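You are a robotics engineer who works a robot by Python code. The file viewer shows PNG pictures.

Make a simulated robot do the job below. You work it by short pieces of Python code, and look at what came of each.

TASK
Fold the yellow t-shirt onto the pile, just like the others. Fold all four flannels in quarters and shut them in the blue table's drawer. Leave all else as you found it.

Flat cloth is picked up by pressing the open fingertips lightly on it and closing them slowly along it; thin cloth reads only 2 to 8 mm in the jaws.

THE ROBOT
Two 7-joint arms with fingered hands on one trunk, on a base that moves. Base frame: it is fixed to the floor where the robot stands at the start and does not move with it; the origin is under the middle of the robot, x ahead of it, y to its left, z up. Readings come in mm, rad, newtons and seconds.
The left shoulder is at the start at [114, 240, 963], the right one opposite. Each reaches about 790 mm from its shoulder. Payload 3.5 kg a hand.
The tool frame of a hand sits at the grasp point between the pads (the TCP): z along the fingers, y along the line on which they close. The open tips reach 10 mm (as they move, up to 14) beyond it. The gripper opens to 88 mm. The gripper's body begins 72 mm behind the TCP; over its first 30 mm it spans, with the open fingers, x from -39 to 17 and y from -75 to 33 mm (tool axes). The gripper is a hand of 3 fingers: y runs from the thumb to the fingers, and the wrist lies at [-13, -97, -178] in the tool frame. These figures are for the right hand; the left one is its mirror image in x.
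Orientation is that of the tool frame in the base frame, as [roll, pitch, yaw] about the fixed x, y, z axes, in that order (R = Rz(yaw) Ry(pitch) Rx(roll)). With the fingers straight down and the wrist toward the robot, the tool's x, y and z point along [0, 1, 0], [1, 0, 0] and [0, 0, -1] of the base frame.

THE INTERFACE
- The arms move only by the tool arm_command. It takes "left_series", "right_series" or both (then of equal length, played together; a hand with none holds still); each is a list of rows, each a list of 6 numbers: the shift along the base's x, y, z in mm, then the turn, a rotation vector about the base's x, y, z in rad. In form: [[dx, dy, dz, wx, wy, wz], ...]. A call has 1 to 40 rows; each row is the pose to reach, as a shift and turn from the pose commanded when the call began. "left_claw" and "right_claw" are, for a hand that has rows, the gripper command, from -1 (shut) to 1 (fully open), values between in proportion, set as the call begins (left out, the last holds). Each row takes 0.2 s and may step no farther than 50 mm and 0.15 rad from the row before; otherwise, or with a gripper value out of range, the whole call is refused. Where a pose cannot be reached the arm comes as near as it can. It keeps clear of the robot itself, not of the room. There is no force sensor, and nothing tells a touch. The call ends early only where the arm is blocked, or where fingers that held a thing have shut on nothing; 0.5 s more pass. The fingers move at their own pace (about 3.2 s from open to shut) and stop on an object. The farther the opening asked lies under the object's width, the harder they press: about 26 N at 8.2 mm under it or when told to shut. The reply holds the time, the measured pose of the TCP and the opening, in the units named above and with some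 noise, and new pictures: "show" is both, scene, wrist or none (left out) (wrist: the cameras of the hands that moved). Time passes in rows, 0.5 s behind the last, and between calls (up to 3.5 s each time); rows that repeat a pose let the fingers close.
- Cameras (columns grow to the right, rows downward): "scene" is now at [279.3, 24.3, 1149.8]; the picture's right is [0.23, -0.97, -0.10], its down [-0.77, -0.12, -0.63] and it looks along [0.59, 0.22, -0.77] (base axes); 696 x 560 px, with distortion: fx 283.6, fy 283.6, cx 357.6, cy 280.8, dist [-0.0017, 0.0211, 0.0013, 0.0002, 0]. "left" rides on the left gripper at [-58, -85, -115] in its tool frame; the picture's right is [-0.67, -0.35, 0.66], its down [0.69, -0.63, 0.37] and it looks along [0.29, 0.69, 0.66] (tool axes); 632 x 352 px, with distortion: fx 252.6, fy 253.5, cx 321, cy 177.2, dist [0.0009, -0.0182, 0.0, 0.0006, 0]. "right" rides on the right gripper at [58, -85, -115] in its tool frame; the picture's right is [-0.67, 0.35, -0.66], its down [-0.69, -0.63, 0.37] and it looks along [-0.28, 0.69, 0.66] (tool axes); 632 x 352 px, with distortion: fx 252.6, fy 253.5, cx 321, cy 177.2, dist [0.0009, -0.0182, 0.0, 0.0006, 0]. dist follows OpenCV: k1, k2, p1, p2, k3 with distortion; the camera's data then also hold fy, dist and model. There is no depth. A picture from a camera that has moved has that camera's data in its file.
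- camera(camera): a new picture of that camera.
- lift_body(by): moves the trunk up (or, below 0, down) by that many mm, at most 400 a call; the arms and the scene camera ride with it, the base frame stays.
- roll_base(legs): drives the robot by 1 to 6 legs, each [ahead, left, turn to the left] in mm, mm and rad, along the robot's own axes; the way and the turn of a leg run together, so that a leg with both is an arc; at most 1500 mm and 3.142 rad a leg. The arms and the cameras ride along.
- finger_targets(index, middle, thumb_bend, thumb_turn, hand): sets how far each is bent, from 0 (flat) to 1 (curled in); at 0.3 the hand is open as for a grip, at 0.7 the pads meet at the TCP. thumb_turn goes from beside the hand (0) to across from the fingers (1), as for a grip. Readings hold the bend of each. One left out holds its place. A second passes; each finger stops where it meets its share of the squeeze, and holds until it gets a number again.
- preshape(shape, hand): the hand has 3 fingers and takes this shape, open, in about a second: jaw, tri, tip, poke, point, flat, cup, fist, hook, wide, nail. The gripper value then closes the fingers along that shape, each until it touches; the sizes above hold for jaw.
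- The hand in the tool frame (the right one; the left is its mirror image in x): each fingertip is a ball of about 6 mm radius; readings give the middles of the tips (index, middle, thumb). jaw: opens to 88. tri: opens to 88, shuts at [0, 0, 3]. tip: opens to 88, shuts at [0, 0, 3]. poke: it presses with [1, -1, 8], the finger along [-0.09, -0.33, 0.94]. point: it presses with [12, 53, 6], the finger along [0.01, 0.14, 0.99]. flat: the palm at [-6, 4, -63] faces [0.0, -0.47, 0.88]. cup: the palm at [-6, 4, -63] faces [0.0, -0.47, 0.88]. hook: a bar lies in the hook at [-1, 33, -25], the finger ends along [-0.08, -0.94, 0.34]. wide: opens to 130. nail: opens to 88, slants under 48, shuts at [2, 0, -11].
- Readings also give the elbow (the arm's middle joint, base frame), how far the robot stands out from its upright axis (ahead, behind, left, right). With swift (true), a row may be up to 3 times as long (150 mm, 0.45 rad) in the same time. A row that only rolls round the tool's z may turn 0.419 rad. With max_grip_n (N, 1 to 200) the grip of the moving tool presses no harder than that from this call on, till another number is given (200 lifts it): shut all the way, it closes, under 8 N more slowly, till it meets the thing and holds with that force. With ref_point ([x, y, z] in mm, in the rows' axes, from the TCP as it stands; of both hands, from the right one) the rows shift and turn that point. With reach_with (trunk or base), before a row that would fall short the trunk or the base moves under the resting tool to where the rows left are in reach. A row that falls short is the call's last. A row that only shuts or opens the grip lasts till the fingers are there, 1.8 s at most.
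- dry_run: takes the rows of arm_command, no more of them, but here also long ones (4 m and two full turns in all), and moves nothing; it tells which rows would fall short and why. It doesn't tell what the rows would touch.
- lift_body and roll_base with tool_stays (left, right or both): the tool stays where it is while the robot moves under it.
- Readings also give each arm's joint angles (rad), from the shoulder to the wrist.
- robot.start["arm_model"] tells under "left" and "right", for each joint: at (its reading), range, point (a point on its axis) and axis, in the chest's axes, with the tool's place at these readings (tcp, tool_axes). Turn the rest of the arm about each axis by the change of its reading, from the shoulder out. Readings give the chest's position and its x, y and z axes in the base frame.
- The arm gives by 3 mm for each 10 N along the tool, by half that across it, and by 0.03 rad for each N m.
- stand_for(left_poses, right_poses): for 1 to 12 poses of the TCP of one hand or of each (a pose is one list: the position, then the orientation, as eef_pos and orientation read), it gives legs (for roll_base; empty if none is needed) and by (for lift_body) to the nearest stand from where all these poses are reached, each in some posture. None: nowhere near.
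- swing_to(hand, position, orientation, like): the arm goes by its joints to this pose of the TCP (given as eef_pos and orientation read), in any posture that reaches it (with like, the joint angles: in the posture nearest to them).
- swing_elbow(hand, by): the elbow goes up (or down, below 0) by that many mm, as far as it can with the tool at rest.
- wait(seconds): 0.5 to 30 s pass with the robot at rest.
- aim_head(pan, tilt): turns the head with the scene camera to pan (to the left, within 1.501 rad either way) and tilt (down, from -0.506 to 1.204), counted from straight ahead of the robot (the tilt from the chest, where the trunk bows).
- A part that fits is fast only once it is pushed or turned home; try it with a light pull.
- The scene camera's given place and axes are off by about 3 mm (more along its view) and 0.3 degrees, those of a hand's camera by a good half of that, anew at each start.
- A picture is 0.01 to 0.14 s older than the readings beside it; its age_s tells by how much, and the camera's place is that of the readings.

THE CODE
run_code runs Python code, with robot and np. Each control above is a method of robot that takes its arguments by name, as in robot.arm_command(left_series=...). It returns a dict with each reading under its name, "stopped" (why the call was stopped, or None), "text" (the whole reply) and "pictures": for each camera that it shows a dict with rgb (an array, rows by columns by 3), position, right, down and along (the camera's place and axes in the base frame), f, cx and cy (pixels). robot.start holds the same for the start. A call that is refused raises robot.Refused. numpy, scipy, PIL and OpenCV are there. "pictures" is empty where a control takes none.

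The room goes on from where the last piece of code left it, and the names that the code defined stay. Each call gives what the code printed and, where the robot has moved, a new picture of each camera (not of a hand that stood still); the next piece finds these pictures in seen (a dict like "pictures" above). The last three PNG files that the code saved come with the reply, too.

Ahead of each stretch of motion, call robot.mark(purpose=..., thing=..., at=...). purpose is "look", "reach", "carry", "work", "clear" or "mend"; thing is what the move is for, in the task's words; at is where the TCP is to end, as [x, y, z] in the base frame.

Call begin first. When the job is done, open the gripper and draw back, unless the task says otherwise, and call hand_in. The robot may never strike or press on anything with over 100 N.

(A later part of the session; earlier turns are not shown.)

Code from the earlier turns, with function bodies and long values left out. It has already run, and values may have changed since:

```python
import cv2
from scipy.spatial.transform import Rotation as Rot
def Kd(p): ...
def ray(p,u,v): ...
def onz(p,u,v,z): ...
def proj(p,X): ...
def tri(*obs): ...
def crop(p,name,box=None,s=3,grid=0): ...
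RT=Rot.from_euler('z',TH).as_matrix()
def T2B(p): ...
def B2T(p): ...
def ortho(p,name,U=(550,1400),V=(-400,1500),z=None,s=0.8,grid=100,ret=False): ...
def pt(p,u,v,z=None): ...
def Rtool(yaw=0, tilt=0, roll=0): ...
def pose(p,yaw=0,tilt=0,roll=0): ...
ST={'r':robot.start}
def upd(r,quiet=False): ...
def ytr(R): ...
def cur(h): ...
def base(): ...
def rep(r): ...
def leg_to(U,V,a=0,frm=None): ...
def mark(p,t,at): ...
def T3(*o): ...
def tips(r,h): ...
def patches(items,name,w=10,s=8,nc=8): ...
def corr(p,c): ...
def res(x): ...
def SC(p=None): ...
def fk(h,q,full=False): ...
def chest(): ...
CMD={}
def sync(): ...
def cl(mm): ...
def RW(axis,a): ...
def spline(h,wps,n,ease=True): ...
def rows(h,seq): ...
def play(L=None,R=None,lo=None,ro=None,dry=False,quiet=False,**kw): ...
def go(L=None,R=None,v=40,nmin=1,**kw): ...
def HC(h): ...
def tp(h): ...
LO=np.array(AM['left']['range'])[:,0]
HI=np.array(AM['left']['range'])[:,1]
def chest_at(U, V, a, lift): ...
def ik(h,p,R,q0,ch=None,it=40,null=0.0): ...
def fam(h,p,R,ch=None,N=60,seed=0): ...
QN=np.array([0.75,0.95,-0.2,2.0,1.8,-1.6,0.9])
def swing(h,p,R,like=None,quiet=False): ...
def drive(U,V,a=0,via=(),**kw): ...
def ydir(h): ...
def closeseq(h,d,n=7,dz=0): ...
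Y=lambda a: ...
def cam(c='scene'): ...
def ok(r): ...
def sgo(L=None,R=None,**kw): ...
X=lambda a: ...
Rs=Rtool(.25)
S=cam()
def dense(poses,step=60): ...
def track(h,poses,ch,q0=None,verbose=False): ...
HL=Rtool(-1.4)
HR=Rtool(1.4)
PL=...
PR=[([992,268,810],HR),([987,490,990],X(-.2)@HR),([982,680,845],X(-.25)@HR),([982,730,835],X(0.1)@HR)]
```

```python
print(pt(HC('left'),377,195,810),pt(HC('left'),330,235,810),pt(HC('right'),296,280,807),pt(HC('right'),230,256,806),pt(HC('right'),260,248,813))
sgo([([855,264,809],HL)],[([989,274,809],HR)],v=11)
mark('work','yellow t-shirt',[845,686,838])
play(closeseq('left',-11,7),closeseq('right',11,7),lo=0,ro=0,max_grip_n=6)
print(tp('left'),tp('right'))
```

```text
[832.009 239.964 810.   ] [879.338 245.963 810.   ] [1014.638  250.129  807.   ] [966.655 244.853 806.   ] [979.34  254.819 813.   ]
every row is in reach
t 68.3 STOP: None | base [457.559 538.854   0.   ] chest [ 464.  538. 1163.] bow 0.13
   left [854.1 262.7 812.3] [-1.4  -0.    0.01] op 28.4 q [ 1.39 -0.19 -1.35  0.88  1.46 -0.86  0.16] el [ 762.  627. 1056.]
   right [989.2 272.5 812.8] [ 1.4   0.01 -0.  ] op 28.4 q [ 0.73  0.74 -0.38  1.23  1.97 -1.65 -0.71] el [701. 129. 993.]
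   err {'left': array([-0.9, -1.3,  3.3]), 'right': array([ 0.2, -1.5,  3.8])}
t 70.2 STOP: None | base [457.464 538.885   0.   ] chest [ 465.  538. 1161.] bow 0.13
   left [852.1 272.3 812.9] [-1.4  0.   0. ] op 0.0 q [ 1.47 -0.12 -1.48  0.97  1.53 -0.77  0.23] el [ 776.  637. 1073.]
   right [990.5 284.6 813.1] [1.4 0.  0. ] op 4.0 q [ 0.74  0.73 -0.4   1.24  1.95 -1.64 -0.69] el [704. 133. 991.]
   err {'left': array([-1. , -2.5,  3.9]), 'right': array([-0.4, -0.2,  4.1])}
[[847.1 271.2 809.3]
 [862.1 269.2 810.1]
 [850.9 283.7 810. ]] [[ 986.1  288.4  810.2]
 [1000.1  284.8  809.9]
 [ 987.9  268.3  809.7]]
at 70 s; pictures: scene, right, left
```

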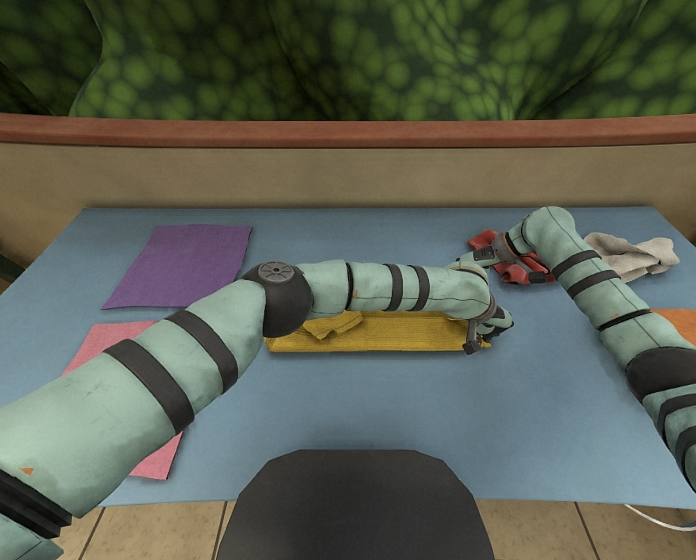

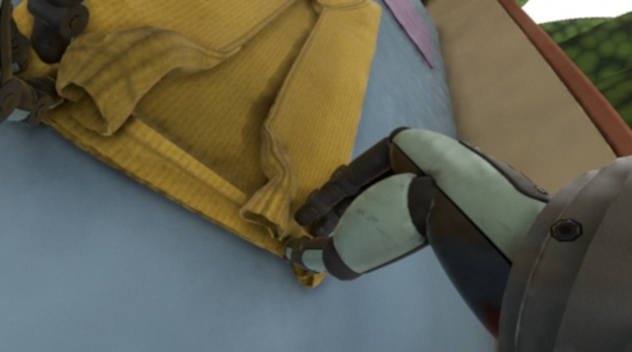

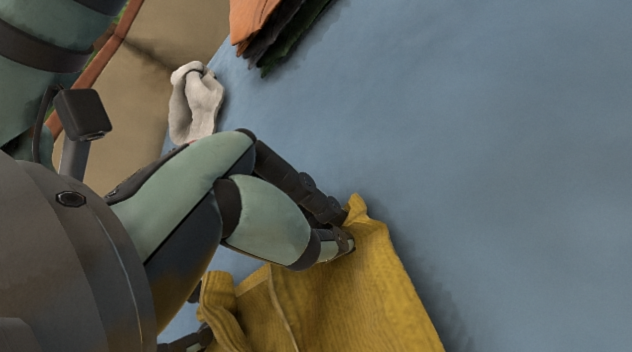

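```python
Lw=[([852,302,880],X(-.08)@HL),([851,372,955],X(-.2)@HL),([849,486,990],X(-.35)@HL)]
Rw=[([991,311,880],X(-.05)@HR),([990,378,953],X(-.12)@HR),([989,490,986],X(-.2)@HR)]
Lw2=[([847,600,955],X(-.5)@HL),([846,660,890],X(-.6)@HL),([845,680,850],X(-.65)@HL)]
Rw2=[([987,600,951],X(-.25)@HR),([986,658,888],X(-.28)@HR),([985,677,850],X(-.3)@HR)]
if ok(go(Lw+Lw2,Rw+Rw2,dry=True)): go(Lw,Rw,v=26)
```

```text
every row is in reach
t 74.2 STOP: None | base [457.464 538.885   0.   ] chest [ 467.  539. 1162.] bow 0.13
   left [849.1 484.6 990.1] [-1.39  0.35 -0.06] op 0.0 q [ 1.4   0.87 -1.26  2.08  1.53 -0.61  0.31] el [ 788.  919. 1144.]
   right [989.9 488.  985. ] [ 1.4  -0.19 -0.03] op 3.2 q [ 1.28  0.58 -0.74  1.46  1.93 -1.81  0.14] el [ 804.  220. 1092.]
   err {'left': array([ 0.1, -1.4,  0.1]), 'right': array([ 0.9, -2. , -1. ])}
at 74 s; pictures: scene, right, left
```

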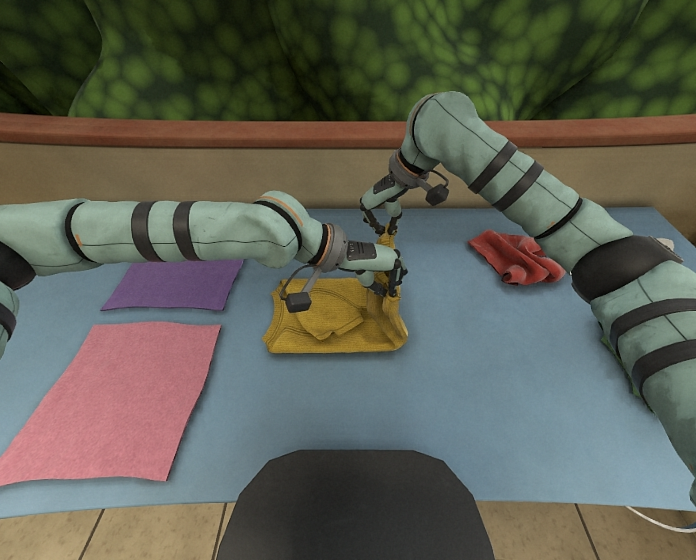

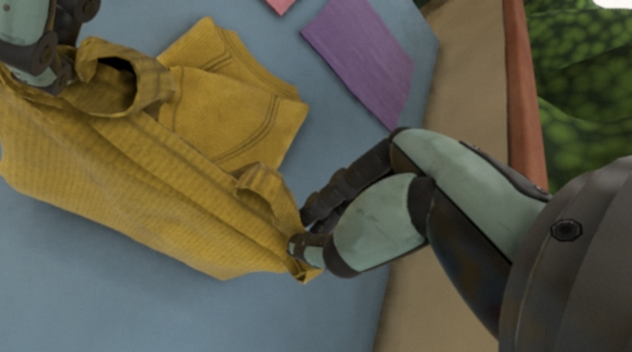

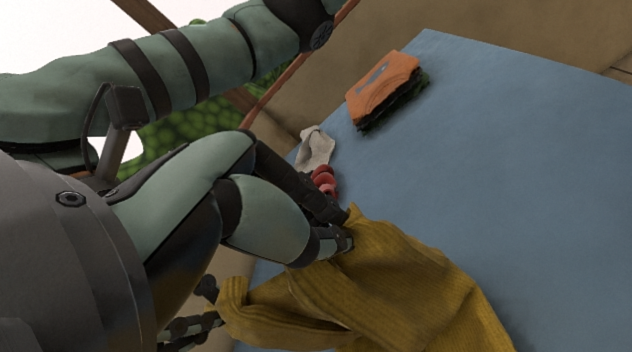

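```python
sgo(Lw2,Rw2,v=26)
S=cam(); ortho(S,'a.png',U=(700,1150),V=(380,850),s=2,grid=50,z=820)
```

```text
every row is in reach
t 78.4 STOP: None | base [457.464 538.885   0.   ] chest [ 466.  541. 1162.] bow 0.13
   left [845.  678.3 850.9] [-1.36  0.64 -0.13] op 0.0 q [ 0.4   1.02 -0.66  1.83  2.55 -0.9  -1.19] el [ 605. 1019. 1001.]
   right [985.4 675.6 849.1] [ 1.39 -0.3  -0.05] op 3.2 q [ 1.44 -0.06 -1.01  0.66  1.61 -1.39 -0.12] el [ 788.  420. 1082.]
   err {'left': array([ 0. , -1.7,  0.9]), 'right': array([ 0.4, -1.4, -0.9])}
at 78 s; pictures: scene, right, left, a.png
```

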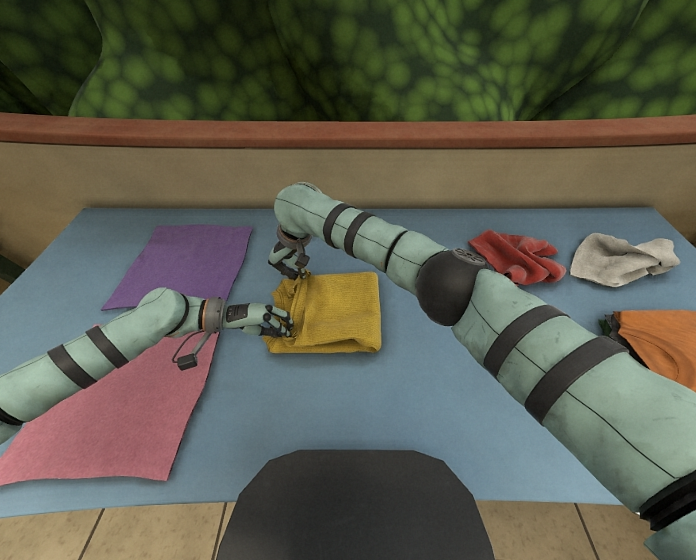

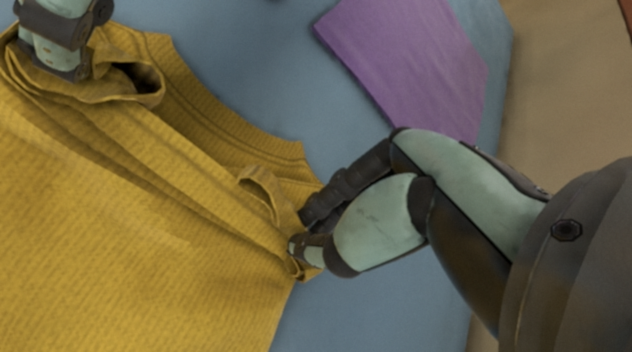

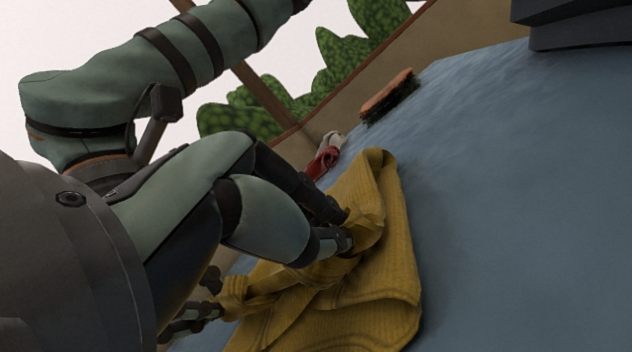

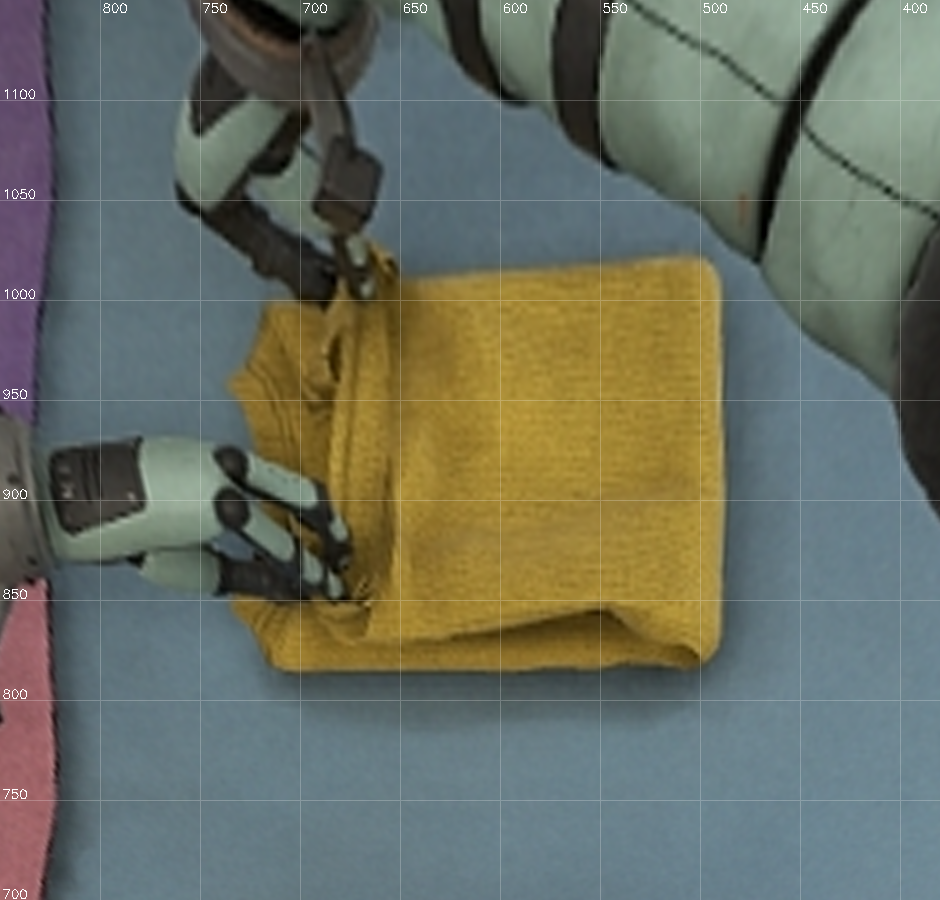

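```python
crop(seen['left'],'b.png',(330,0,632,200),s=3,grid=20)
print(pt(HC('left'),530,38,802),pt(HC('left'),632,52,802),B2T(HC('left')['position']),B2T(ray(HC('left'),529,45)[1]),B2T(ray(HC('left'),510,15)[1]))
sgo([([840,690,838],X(-.65)@HL)],[([982,688,838],X(-.27)@HR)],v=10,quiet=True)
mark('clear','yellow t-shirt',[840,750,890])
n=8
L=[CMD['left']]+spline('left',[([842,742,833],X(-.5)@HL)],n-1,False);R=[CMD['right']]+spline('right',[([980,742,833],X(-.02)@HR)],n-1,False)
L+=[(np.array([842,754,850.]),X(-.37)@HL),(np.array([842,756,875.]),X(-.24)@HL),(np.array([842,750,895.]),X(-.1)@HL)]
R+=[(np.array([980,754,850.]),X(.05)@HR),(np.array([980,754,875.]),X(.05)@HR),(np.array([980,740,895.]),HR)]
if ok(play(L,R,dry=True)): play(L,R,lo=30,ro=30,max_grip_n=10)
S=cam(); ortho(S,'a.png',U=(700,1150),V=(380,850),s=2,grid=50,z=820)
```

```text
[596.178 370.37  802.   ] [641.027 593.917 802.   ] [772.675 807.371 897.937] [-0.356 -0.909 -0.214] [-0.364 -0.924 -0.115]
every row is in reach
every row is in reach
t 83.6 STOP: None | base [457.464 538.885  -0.002] chest [ 466.  541. 1162.] bow 0.13
   left [841.9 748.  895.5] [-1.4   0.1  -0.01] op 28.1 q [ 0.72  1.4  -0.84  2.1   2.11 -0.92 -0.55] el [ 631. 1055. 1124.]
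   right [980.1 737.3 894.3] [ 1.4  0.  -0. ] op 30.2 q [ 1.6   0.03 -1.35  0.75  2.04 -0.96 -0.26] el [ 802.  411. 1122.]
   err {'left': array([-0.1, -2. ,  0.5]), 'right': array([ 0.1, -2.7, -0.7])}
at 84 s; pictures: scene, right, left, b.png, a.png
```

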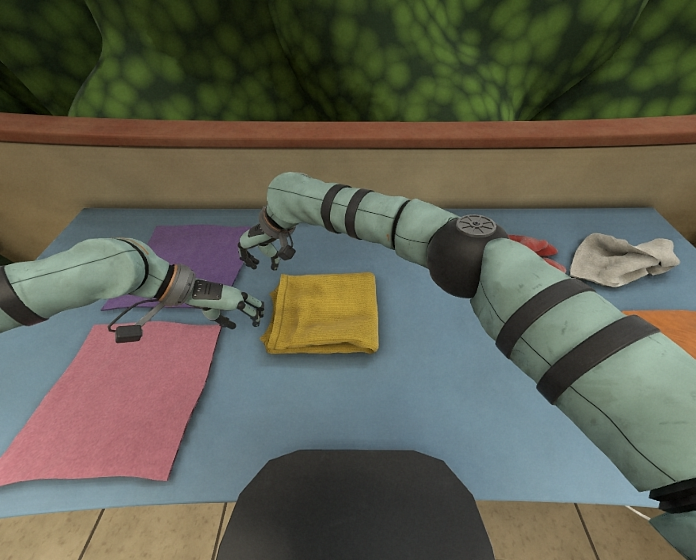

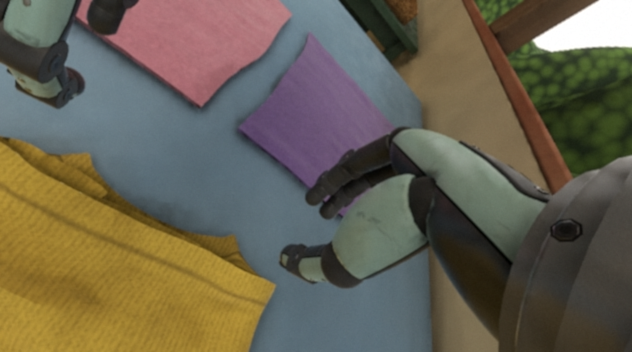

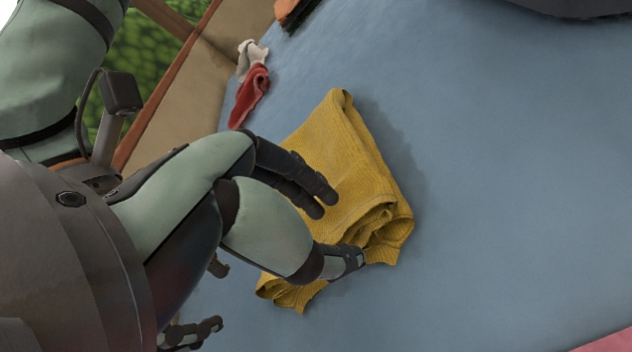

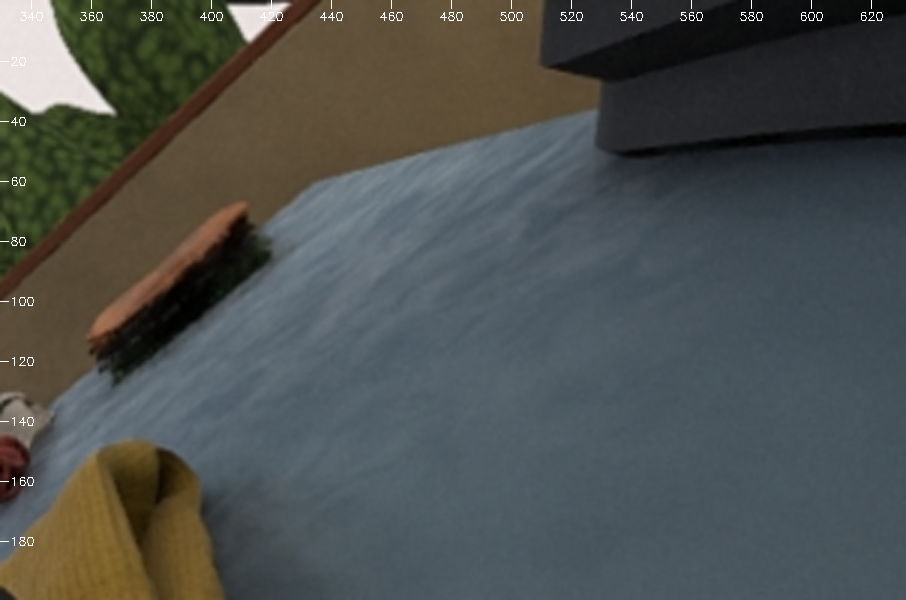

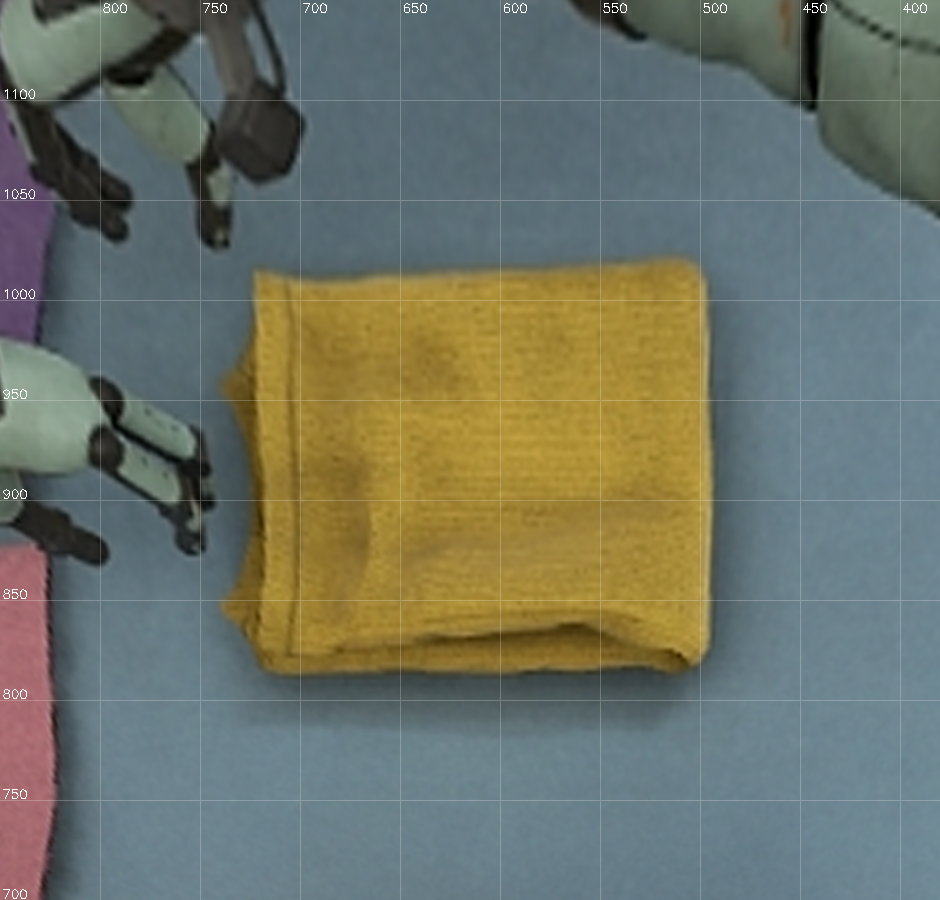

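```python
Lc=HC('left'); print(B2T(Lc['position']))
for u,v in((505,2),(530,11),(560,18),(590,20),(628,16)): print((u,v),pt(Lc,u,v,802),pt(Lc,u,v,830),pt(Lc,u,v,860))
crop(Lc,'a.png',(440,0,632,100),s=5,grid=20)
import glob; print(sorted(glob.glob('pics/*'))[-12:])
S=SC()
for u,v in((300,450),(415,450),(270,460),(237,497),(217,558)): print((u,v),pt(S,u,v,830),pt(S,u,v,1000),pt(S,u,v,1200))
im=S['rgb'][440:560,200:520].astype(float); im=np.clip((im-20)*3.2,0,255).astype('u1'); crop(im,'b.png',s=4)
```

```text
[ 769.612  832.862 1002.941]
(505, 2) [633.332 561.148 802.   ] [652.322 599.01  830.   ] [672.668 639.576 860.   ]
(530, 11) [633.745 596.942 802.   ] [652.677 629.816 830.   ] [672.962 665.038 860.   ]
(560, 18) [630.736 628.421 802.   ] [650.088 656.909 830.   ] [670.822 687.431 860.   ]
(590, 20) [623.706 650.583 802.   ] [644.038 675.983 830.   ] [665.821 703.196 860.   ]
(628, 16) [608.575 670.321 802.   ] [631.015 692.97  830.   ] [655.057 717.237 860.   ]
['pics/106_right.json', 'pics/106_right.png', 'pics/106_scene.json', 'pics/106_scene.png', 'pics/111_scene.json', 'pics/111_scene.png', 'pics/112_left.json', 'pics/112_left.png', 'pics/112_right.json', 'pics/112_right.png', 'pics/112_scene.json', 'pics/112_scene.png']
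(300, 450) [647.137 630.103 830.   ] [ 630.013  601.055 1000.   ] [ 609.866  566.882 1200.   ]
(415, 450) [647.336 444.815 830.   ] [ 630.148  475.104 1000.   ] [ 609.926  510.738 1200.   ]
(270, 460) [633.876 675.716 830.   ] [ 620.998  632.061 1000.   ] [ 605.848  580.703 1200.   ]
(237, 497) [589.014 715.369 830.   ] [ 590.503  659.016 1000.   ] [ 592.254  592.718 1200.   ]
(217, 558) [527.857 724.228 830.   ] [ 548.931  665.038 1000.   ] [ 573.723  595.403 1200.   ]
at 84 s; pictures: a.png, b.png
```

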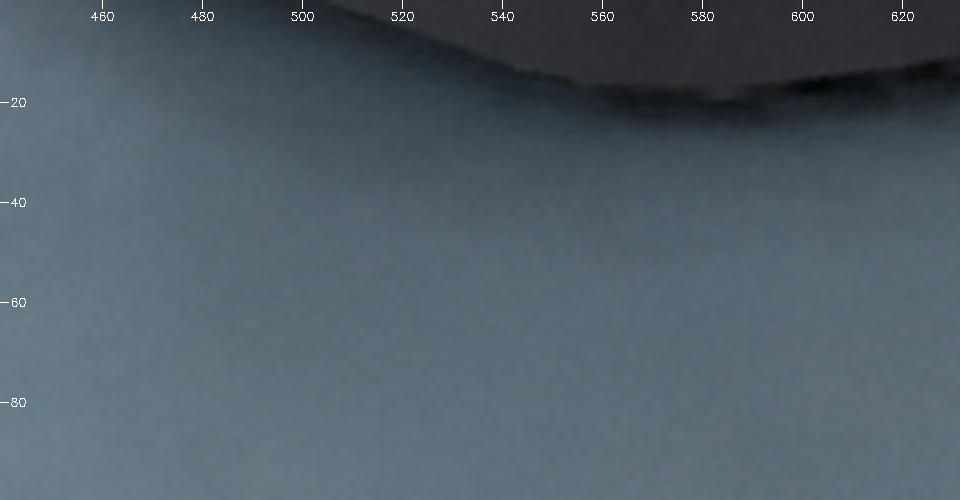

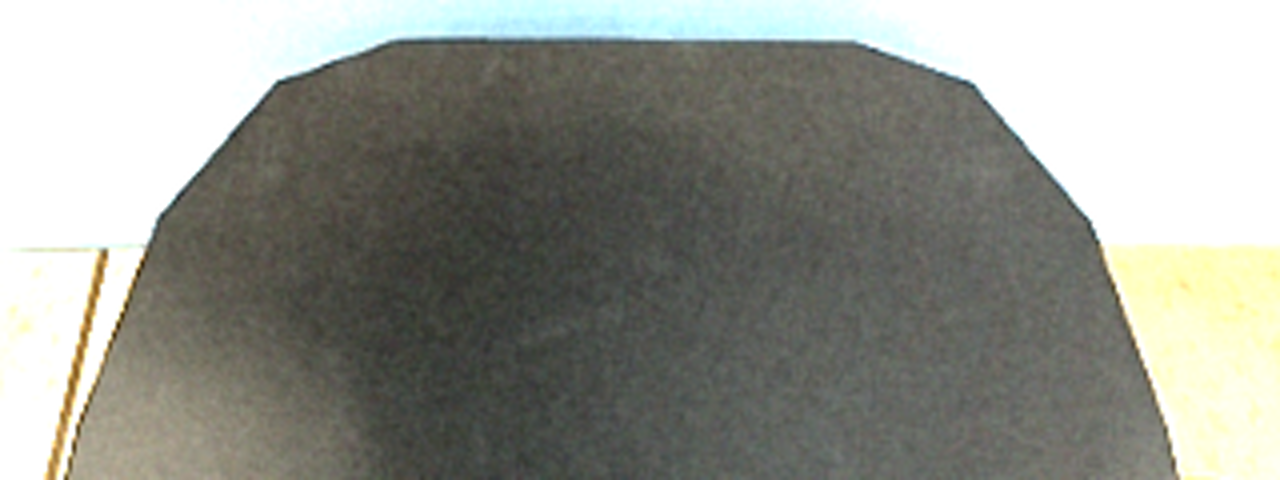

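```python
def pair(c,phi,half=71.5,toeL=-.47,toeR=.28,rot=0):
    # phi: facing direction of the pair
    c=np.array(c,float); l=np.array([-np.sin(phi),np.cos(phi),0])
    M=RW(l,rot) if rot else np.eye(3)
    return (c+half*l,M@Rtool(phi+toeL)),(c-half*l,M@Rtool(phi+toeR))
hp=np.pi/2
for lift in(170,):
 for U,V,a in((400,400,0),(400,350,0),(400,400,.25),(400,330,.25),(400,260,.25),(400,300,.45),(400,230,.45),(430,400,0)):
    W=[pair([913,507,870],hp),pair([913,507,810],hp),pair([900,540,1050],hp),pair([860,V+400*a,1050],0),pair([820,V+400*a-60,1050],-hp+a)]
    ch=chest_at(U,V,a,lift); print(lift,U,V,a,track('left',[w[0] for w in W],ch,QN),track('right',[w[1] for w in W],ch,QN))
print()
for U,V,a in((380,-100,0),(380,-50,0),(380,0,-.25),(380,60,-.25),(380,120,-.45),(380,180,-.45),(340,120,-.45),(340,20,-.25)):
    W=[pair([800,100,1050],-.5),pair([798,70,1045],-hp),pair([798,-40,1025],-hp),pair([798,-188,885],-hp,rot=.4),pair([798,-235,885],-hp,rot=.3)]
    ch=chest_at(U,V,a,170); print(U,V,a,track('left',[w[0] for w in W],ch,QN),track('right',[w[1] for w in W],ch,QN))
```

```text
170 400 400 0  86.2/0.02 396.2/0.02
170 400 350 0  91.9/0.02 1527.0/0.02
170 400 400 0.25  52.5/0.02   9.5/0.02
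170 400 330 0.25  61.0/0.02  24.5/0.02
170 400 260 0.25  31.4/0.02 1535.9/0.02
170 400 300 0.45  11.6/0.02   9.2/0.02
170 400 230 0.45   0.2/0.10 1426.5/0.02
170 430 400 0 104.5/0.02  26.0/0.02

380 -100 0   5.1/0.12 1097.9/0.02
380 -50 0  40.9/0.04 193.1/0.02
380 0 -0.25  14.3/0.27  85.5/0.02
380 60 -0.25  90.3/0.02  42.3/0.02
380 120 -0.45  65.4/0.13   0.4/0.02
380 180 -0.45 1210.3/0.02   1.3/0.02
340 120 -0.45 173.6/0.02   0.4/0.02
340 20 -0.25 252.9/0.12  31.6/0.02
at 84 s; pictures: none, as the robot has not moved
```

```python
def pr(c,phi,rot=0,half=71.5):
    k=(hp-phi)/np.pi
    return pair(c,phi,half,-.67+.45*k,.17+.5*k,rot)
U,V,a=400,340,.25
W=[pr([913,507,870],hp),pr([913,507,810],hp),pr([900,530,1045],hp,-.3),pr([900,450,1045],0,-.4),pr([860,360,1045],-hp+a,-.3)]
ch=chest_at(U,V,a,170);track('left',[w[0] for w in W],ch,None,True);track('right',[w[1] for w in W],ch,QN,True)
for U,V,a in((400,-80,0),(390,20,-.25)):
    W=[pr([880,80,1045],0,-.4),pr([830,80,1045],-.8,-.4),pr([798,60,1040],-hp,-.2),pr([798,-40,1025],-hp),pr([798,-188,885],-hp,.35),pr([798,-235,885],-hp,.2)]
    ch=chest_at(U,V,a,170); print(U,V,a,track('left',[w[0] for w in W],ch,QN,True),track('right',[w[1] for w in W],ch,QN,True))
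```

```text
left [842. 507. 870.] 17.1 [ 1.11  0.43 -1.1   1.79  1.58 -2.66  2.98] [ 645.  695. 1021.]
   left [842. 507. 810.] 0.2 [ 0.95  0.36 -1.08  1.68  1.21 -2.44  2.79] [617. 681. 976.]
   left [ 828.  530. 1045.] 0.1 [ 2.29  0.54 -1.94  1.89  2.15 -1.97  2.91] [ 654.  628. 1353.]
   left [ 900.  522. 1045.] 0.0 [ 1.74  1.08 -1.54  2.08  0.91 -0.89  1.39] [ 600.  807. 1244.]
   left [ 929.  378. 1045.] 0.1 [ 1.56  0.48 -1.07  1.13  2.51 -1.27 -0.7 ] [ 693.  681. 1156.]
   right [984. 507. 870.] 0.1 [ 1.32  0.13 -0.5   0.54  1.68 -1.5  -0.69] [ 784.  242. 1069.]
   right [984. 507. 810.] 6.1 [ 1.4   0.01 -0.45  0.12  1.67 -1.31 -1.05] [ 772.  266. 1070.]
   right [ 972.  530. 1045.] 1156.9 [ 2.95  2.55  1.83  0.05  2.84 -2.84 -2.98] [ 528. -142. 1066.]
   right [ 900.  378. 1045.] 1146.9 [ 2.95  2.55  2.1   0.05  2.84 -2.84 -1.61] [ 536. -142. 1067.]
   right [ 791.  342. 1045.] 1170.3 [ 2.95  2.55  2.06  0.05  2.84 -2.84 -1.  ] [ 534. -142. 1066.]
   left [ 880.  152. 1045.] 0.0 [ 0.55  1.03 -0.12  2.34  1.25 -1.54  0.88] [ 584.  400. 1031.]
   left [ 881.  130. 1045.] 0.0 [ 0.59  1.04 -0.1   1.99  2.   -1.31 -0.14] [ 592.  401. 1041.]
   left [ 870.   60. 1040.] 0.1 [ 1.04  0.89 -0.47  1.65  2.51 -1.82 -0.36] [ 689.  339. 1081.]
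   left [ 870.  -40. 1025.] 0.0 [ 1.26  0.68 -0.71  1.6   2.28 -1.79 -0.15] [ 739.  264. 1100.]
   left [ 870. -188.  885.] 0.0 [ 1.42  0.08 -1.03  0.97  1.91 -1.72 -0.17] [ 746.   78. 1083.]
   left [ 870. -235.  885.] 0.0 [ 1.41 -0.01 -0.96  0.86  1.85 -1.57 -0.31] [ 736.   54. 1078.]
   right [ 880.    8. 1045.] 0.0 [ 1.36  0.32 -0.99  1.93  1.02 -2.05  1.72] [ 757. -314. 1085.]
   right [ 779.   30. 1045.] 0.3 [ 2.34  0.06 -1.66  1.68  2.17 -2.18  2.97] [ 688. -158. 1321.]
   right [ 726.   60. 1040.] 43.3 [ 2.68 -0.21 -1.92  1.23  2.84 -2.01  2.98] [ 597.  -83. 1337.]
   right [ 726.  -40. 1025.] 0.3 [ 2.77  0.14 -2.02  1.88  2.61 -1.37  2.98] [ 603. -161. 1413.]
   right [ 726. -188.  885.] 82.9 [ 2.87 -0.38 -2.55  2.42  2.52  0.47  2.26] [ 555.  -55. 1324.]
   right [ 726. -235.  885.] 111.3 [ 2.82 -0.38 -2.55  2.47  2.69  0.4   2.05] [ 565.  -56. 1318.]
400 -80 0   0.1/0.18 111.3/0.02
   left [ 880.  152. 1045.] 12.6 [ 0.54  1.19 -0.2   2.49  1.18 -1.75  1.36] [ 680.  465. 1068.]
   left [ 881.  130. 1045.] 0.0 [ 0.39  1.25 -0.03  2.24  1.72 -1.05  0.17] [ 651.  487. 1077.]
   left [ 870.   60. 1040.] 0.0 [ 0.93  1.06 -0.45  1.86  2.34 -1.54 -0.26] [ 749.  403. 1090.]
   left [ 870.  -40. 1025.] 0.0 [ 1.25  0.8  -0.75  1.7   2.16 -1.61 -0.01] [ 800.  304. 1111.]
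   left [ 870. -188.  885.] 0.0 [ 1.45  0.11 -1.03  0.83  1.89 -1.63 -0.12] [ 770.   92. 1094.]
   left [ 870. -235.  885.] 0.1 [ 1.47  0.01 -0.95  0.66  1.83 -1.47 -0.3 ] [ 754.   65. 1094.]
   right [ 880.    8. 1045.] 0.0 [ 1.29  0.32 -0.9   1.91  0.94 -1.76  1.33] [ 669. -299. 1064.]
   right [ 779.   30. 1045.] 48.6 [ 0.81 -0.38 -0.82  1.85  0.42 -2.84  1.76] [ 571. -113.  950.]
   right [ 726.   60. 1040.] 269.8 [ 0.4  -0.38 -0.78  1.67 -0.34 -2.84  1.91] [ 489. -111.  901.]
   right [ 726.  -40. 1025.] 183.6 [ 0.44 -0.38 -0.62  2.02 -0.14 -2.84  1.78] [ 499. -115.  903.]
   right [ 726. -188.  885.] 0.2 [ 0.23 -0.33 -0.19  2.3   0.57 -2.64  1.73] [ 452. -134.  880.]
   right [ 726. -235.  885.] 0.1 [ 0.26 -0.22 -0.16  2.31  0.52 -2.6   1.64] [ 455. -168.  871.]
390 20 -0.25  12.6/0.02 269.8/0.02
at 84 s; pictures: none, as the robot has not moved
```

```python
def ik(h,p,R,q0,ch=None,it=40,null=0.0):
    c,C=chest() if ch is None else ch
    pt_=C.T@(np.array(p)-c); Rt=C.T@RT.T@R; q=np.array(q0,float)
    for k in range(it):
        P,Q,ax,ps=fk(h,q,True)
        e=np.r_[(pt_-P)/300,cv2.Rodrigues(Rt@Q.T)[0].ravel()]
        n=np.linalg.norm(e)
        if n<1e-3 and k>2: break
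        J=np.vstack([np.cross(ax,P-ps).T/300,ax.T]); e2=e*min(1,.3/max(n,1e-9)); lam=1e-3+.15*min(n,.3)
        Ji=J.T@np.linalg.inv(J@J.T+lam*np.eye(6)); dq=Ji@e2
        blk=((q<=LO+.021)&(dq<0))|((q>=HI-.021)&(dq>0))
        if blk.any():
            J=J*(~blk); Ji=J.T@np.linalg.inv(J@J.T+lam*np.eye(6)); dq=Ji@e2
        elif null and k<2:
            x=(2*q-LO-HI)/(HI-LO); dq+=(np.eye(7)-np.linalg.pinv(J)@J)@(-null*x**5)
        q=np.clip(q+dq,LO+.02,HI-.02)
    return q,n*300,c+C@ps[3]
def pr(c,phi,rot=0,half=66,toe=.85): return pair(c,phi,half,-toe,toe,rot)
for U,V,a in((400,450,.3),(400,380,.3),(400,450,.45),(400,380,.45),(400,310,.45),(400,380,.6),(400,300,.6),(400,220,.6)):
    W=[pr([913,520,870],hp),pr([913,520,810],hp),pr([880,540,1040],hp),pr([400+500*np.cos(a),V+500*np.sin(a),1045],a)]
    ch=chest_at(U,V,a,170); print(U,V,a,track('left',[w[0] for w in W],ch,QN),track('right',[w[1] for w in W],ch,QN))
print()
for U,V,a in((340,-20,-.3),(340,50,-.3),(340,50,-.45),(340,120,-.45),(340,190,-.45),(380,120,-.45),(380,190,-.6),(340,190,-.6),(340,260,-.6)):
    W=[pr([U+500*np.cos(a),V+500*np.sin(a),1080],a),pr([798,60,1040],-hp),pr([798,-40,1025],-hp),pr([798,-185,885],-hp,.35),pr([798,-230,885],-hp,.2)]
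    ch=chest_at(U,V,a,170); print(U,V,a,track('left',[w[0] for w in W],ch,QN),track('right',[w[1] for w in W],ch,QN))
```

```text
400 450 0.3  14.0/0.02 164.5/0.02
400 380 0.3   0.2/0.02 164.5/0.02
400 450 0.45   0.1/0.02   0.1/0.25
400 380 0.45   0.3/0.03 164.5/0.02
400 310 0.45   0.2/0.02 164.5/0.02
400 380 0.6   0.0/0.02   0.0/0.34
400 300 0.6   0.1/0.07 164.5/0.02
400 220 0.6   0.0/0.26 164.5/0.02

340 -20 -0.3  28.4/0.02   0.0/0.04
340 50 -0.3  66.8/0.11   0.0/0.02
340 50 -0.45  37.4/0.09   0.0/0.12
340 120 -0.45  79.3/0.16   0.0/0.12
340 190 -0.45 124.0/0.16   0.0/0.16
380 120 -0.45  58.5/0.16   0.0/0.02
380 190 -0.6  75.3/0.16   0.0/0.17
340 190 -0.6  94.3/0.16   0.0/0.29
340 260 -0.6 141.5/0.16   0.0/0.41
at 84 s; pictures: none, as the robot has not moved
```

```python
for U in (1000,1050,1100,1150,1200):
    r=robot.stand_for(left_poses=[pose([U,260,920])],right_poses=[pose([U,-200,920])]); print(U,r['text'].replace('\n',' '))
QI=np.array([0.75,0.79,-0.38,1.29,2.02,-1.69,-0.63])
for U,V,a in((395,400,.55),(395,350,.55),(395,300,.55),(395,300,.65),(395,250,.65)):
    W=[pr([913,520,870],hp),pr([913,520,810],hp),pr([880,540,1040],hp),pr([400+500*np.cos(a),V+500*np.sin(a),1045],a),pr([870,400,1060],0)]
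    ch=chest_at(U,V,a,170); print(U,V,a,track('left',[w[0] for w in W],ch,QN),track('right',[w[1] for w in W],ch,QI))
for U,V,a in((380,0,-.45),(380,-40,-.45),(360,-40,-.45),(360,-80,-.35),(380,40,-.55),(360,0,-.55),(360,40,-.65)):
    W=[pr([U+500*np.cos(a+.4),V+500*np.sin(a+.4),1080],a),pr([798,60,1040],-hp),pr([798,-40,1025],-hp),pr([798,-180,885],-hp,.3),pr([798,-225,885],-hp,.1)]
    ch=chest_at(U,V,a,170); print(U,V,a,track('left',[w[0] for w in W],ch,QN),track('right',[w[1] for w in W],ch,QN))
```

```text
1000 legs: [[-75.0, -300.0, 0.0]] by: -100.0
1050 legs: [[-75.0, -375.0, 0.0]] by: -200.0
1100 legs: [[-75.0, -450.0, 0.0]] by: -200.0
1150 legs: [[-75.0, -450.0, 0.0]] by: -200.0
1200 legs: None by: None
395 400 0.55   0.0/0.02   0.2/0.09
395 350 0.55   0.1/0.02   0.3/0.12
395 300 0.55   0.2/0.02  21.3/0.16
395 300 0.65   0.1/0.10   2.7/0.10
395 250 0.65   0.0/0.24 259.7/0.02
380 0 -0.45   0.0/0.03   0.0/0.02
380 -40 -0.45   7.8/0.02   0.1/0.02
360 -40 -0.45  10.3/0.02   0.0/0.08
360 -80 -0.35  19.3/0.02   0.7/0.02
380 40 -0.55   0.1/0.09   0.0/0.08
360 0 -0.55   1.2/0.02   0.0/0.16
360 40 -0.65   0.0/0.05   0.0/0.21
at 84 s; pictures: scene
```

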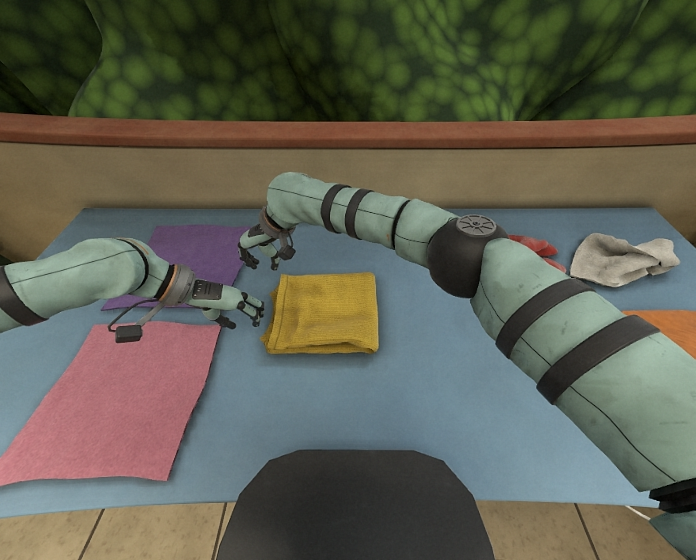

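```python
mark('reach','yellow t-shirt',[841,510,812])
drive(395,345,.6)
GL=Rtool(hp-.85);GR=Rtool(hp+.85)
Lw=[([740,610,900],Rtool(0)),([838,512,885],GL),([840,510,862],GL)];Rw=[([900,670,900],Rtool(2.2)),([984,515,885],GR),([987,511,862],GR)]
sgo(Lw,Rw,lo=38,ro=38)
```

```text
t 86.1 STOP: None | base [392.517 345.701   0.601] chest [ 401.  352. 1162.] bow 0.13
   left [592.1 735.4 895.8] [-0.8   0.1  -0.01] op 28.1 q [ 0.72  1.4  -0.84  2.1   2.1  -0.92 -0.55] el [ 243.  869. 1124.]
   right [712.  806.  894.3] [ 2.01  0.   -0.  ] op 30.2 q [ 1.6   0.03 -1.35  0.74  2.04 -0.96 -0.26] el [ 750.  437. 1122.]
every row is in reach
t 90.2 STOP: None | base [392.548 345.797   0.601] chest [ 403.  351. 1162.] bow 0.13
   left [840.  510.9 862. ] [ 0.72 -0.    0.  ] op 35.3 q [ 1.26  0.08 -1.21  1.47  1.14 -2.08  2.31] el [ 568.  673. 1035.]
   right [986.8 512.  861.4] [ 2.42  0.01 -0.  ] op 37.4 q [ 1.25  0.68 -1.01  0.77  2.48 -1.72 -1.09] el [ 867.  252. 1088.]
   err {'left': array([ 0. ,  0.9, -0. ]), 'right': array([-0.2,  1. , -0.6])}
at 90 s; pictures: scene, right, left
```

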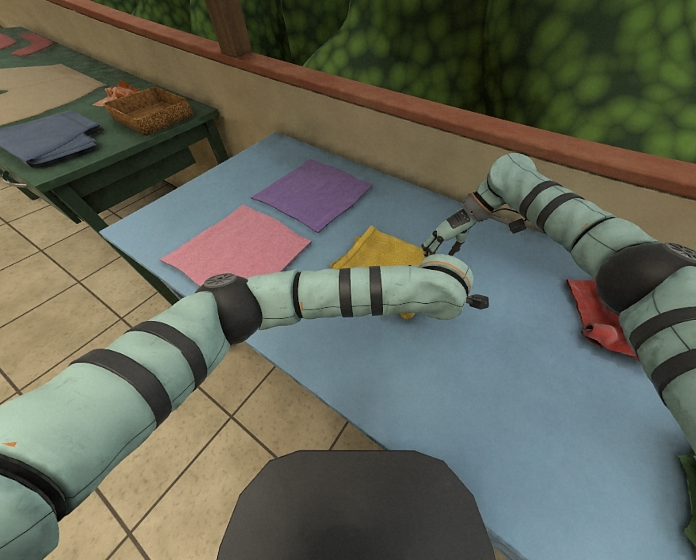

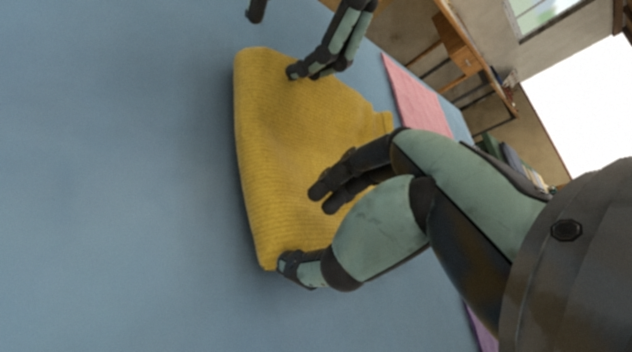

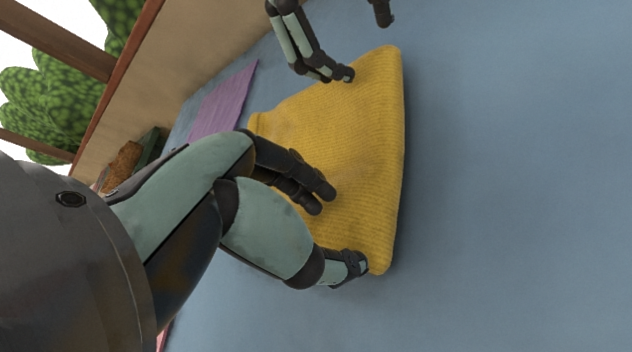

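```python
Lc=HC('left');Rc=HC('right')
print('near corner',T3((Lc,384,273),(Rc,239,51)),'far corner',T3((Lc,397,47),(Rc,264,268)))
print([pt(Lc,u,v,z).round(0) for u,v in((404,100),(402,170),(393,250)) for z in (810,820)])
crop(seen['scene'],'a.png',(0,20,240,200),s=5)
print(tp('left'),tp('right'))
```

```text
near corner (array([818.5, 500.2, 819. ]), [1.6, 1.6]) far corner (array([1005.3,  499.6,  828.8]), [0.1, 0.1])
[array([961., 499., 810.]), array([953., 494., 820.]), array([895., 496., 810.]), array([890., 491., 820.]), array([835., 498., 810.]), array([833., 493., 820.])]
[[862.1 523.1 858.1]
 [853.2 533.7 858.8]
 [819.4 493.6 859.1]] [[ 965.4  525.1  858.1]
 [ 974.2  535.1  858.2]
 [1005.1  495.2  858.5]]
at 90 s; pictures: a.png
```

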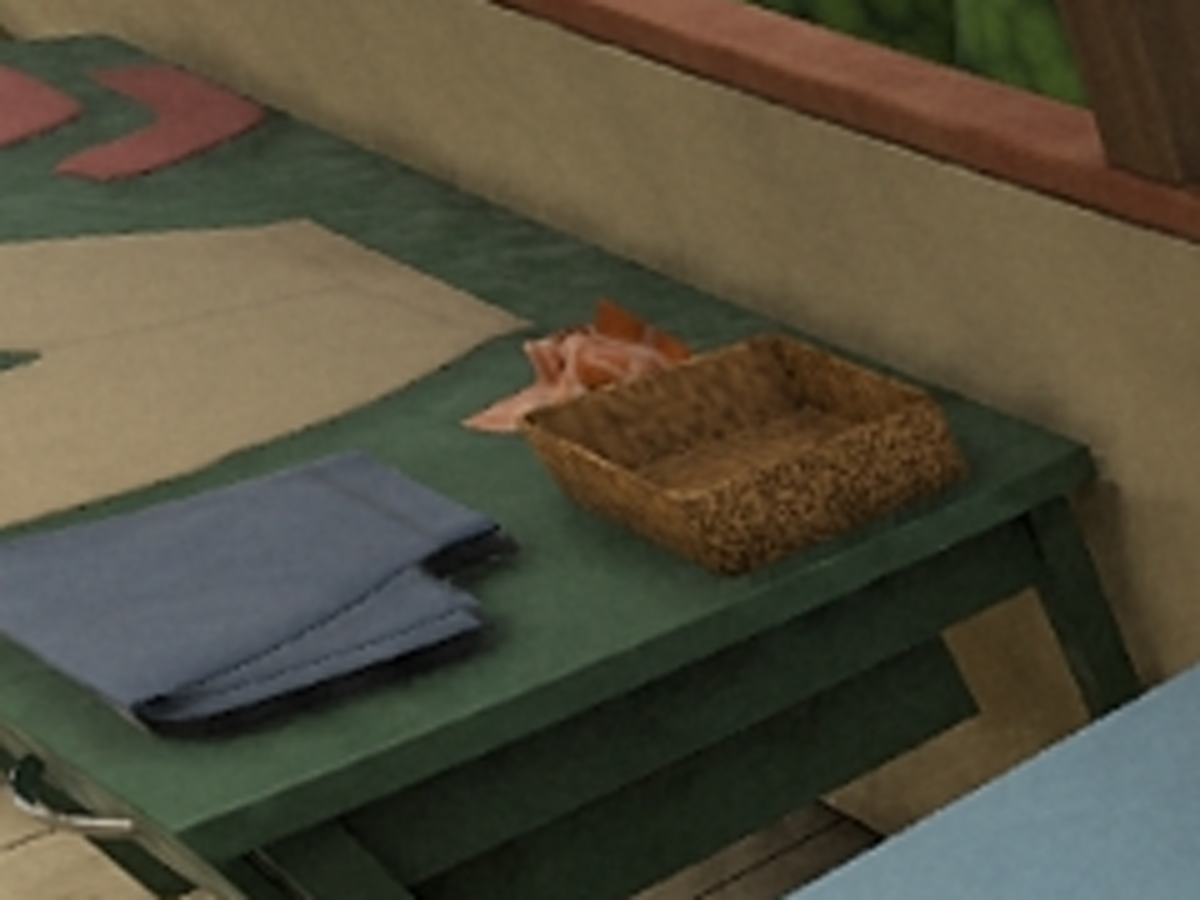

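```python
sgo([([844,509,810],GL)],[([983,509,810],GR)],v=14)
mark('carry','yellow t-shirt',[798,-185,885])
play(closeseq('left',13,9),closeseq('right',13,9),lo=0,ro=0,max_grip_n=10)
print(tp('left'),tp('right'))
```

```text
every row is in reach
t 91.5 STOP: None | base [392.548 345.797   0.601] chest [ 399.  349. 1163.] bow 0.12
   left [842.6 509.6 815.5] [ 0.72  0.01 -0.  ] op 37.4 q [ 1.22  0.04 -1.28  1.35  0.99 -1.91  2.25] el [ 563.  662. 1019.]
   right [981.4 510.7 815.6] [ 2.42  0.01 -0.01] op 37.1 q [ 1.2   0.59 -0.99  0.62  2.44 -1.68 -1.22] el [ 855.  270. 1065.]
   err {'left': array([-1.4,  0.6,  5.5]), 'right': array([-1.6,  1.7,  5.6])}
t 93.8 STOP: None | base [392.548 345.797   0.601] chest [ 399.  349. 1163.] bow 0.12
   left [853.6 518.9 815.2] [ 0.72  0.01 -0.  ] op 7.2 q [ 1.24  0.05 -1.29  1.3   1.   -1.84  2.2 ] el [ 566.  663. 1026.]
   right [971.7 520.3 815.8] [ 2.42  0.01 -0.01] op 5.0 q [ 1.2   0.59 -1.    0.67  2.42 -1.66 -1.19] el [ 854.  269. 1064.]
   err {'left': array([-0.2,  1.3,  5.2]), 'right': array([-1.5,  2.8,  5.8])}
[[862.8 520.3 813. ]
 [853.1 532.5 813.2]
 [848.7 514.3 813.6]] [[962.8 521.7 812.5]
 [971.8 532.4 812.5]
 [979.1 514.7 812.5]]
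at 94 s; pictures: scene, right, left
```

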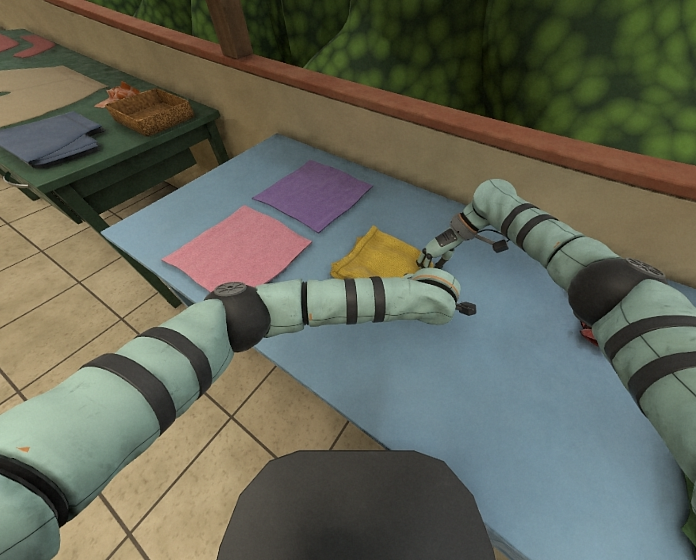

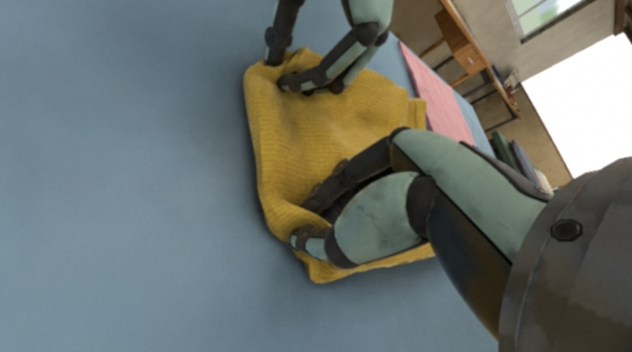

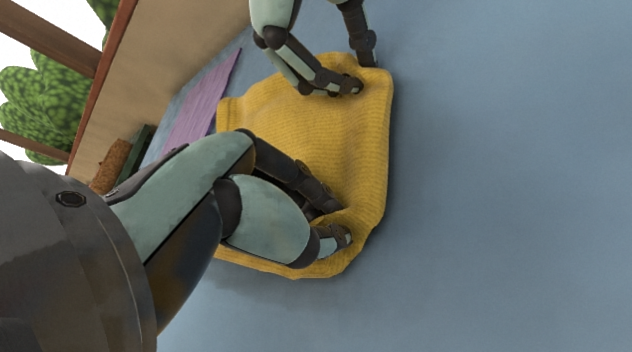

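```python
def pgo(W,**kw): return sgo([w[0] for w in W],[w[1] for w in W],**kw)
pgo([pr([913,530,870],hp,0,61),pr([910,548,960],hp,0,62),pr([900,555,1060],hp,0,62)],v=24)
```

```text
every row is in reach
t 99.2 STOP: None | base [392.548 345.797   0.601] chest [ 403.  351. 1162.] bow 0.13
   left [ 838.4  555.9 1059.8] [ 0.72 -0.    0.  ] op 6.5 q [ 1.63  0.3  -0.99  1.62  1.77 -2.43  2.46] el [ 584.  720. 1163.]
   right [ 961.6  555.7 1059.9] [ 2.42  0.01 -0.  ] op 4.0 q [ 1.54  0.74 -0.92  0.9   2.66 -2.01 -0.6 ] el [ 875.  271. 1179.]
   err {'left': array([ 0.4,  0.9, -0.2]), 'right': array([-0.4,  0.7, -0.1])}
at 99 s; pictures: scene, right, left
```

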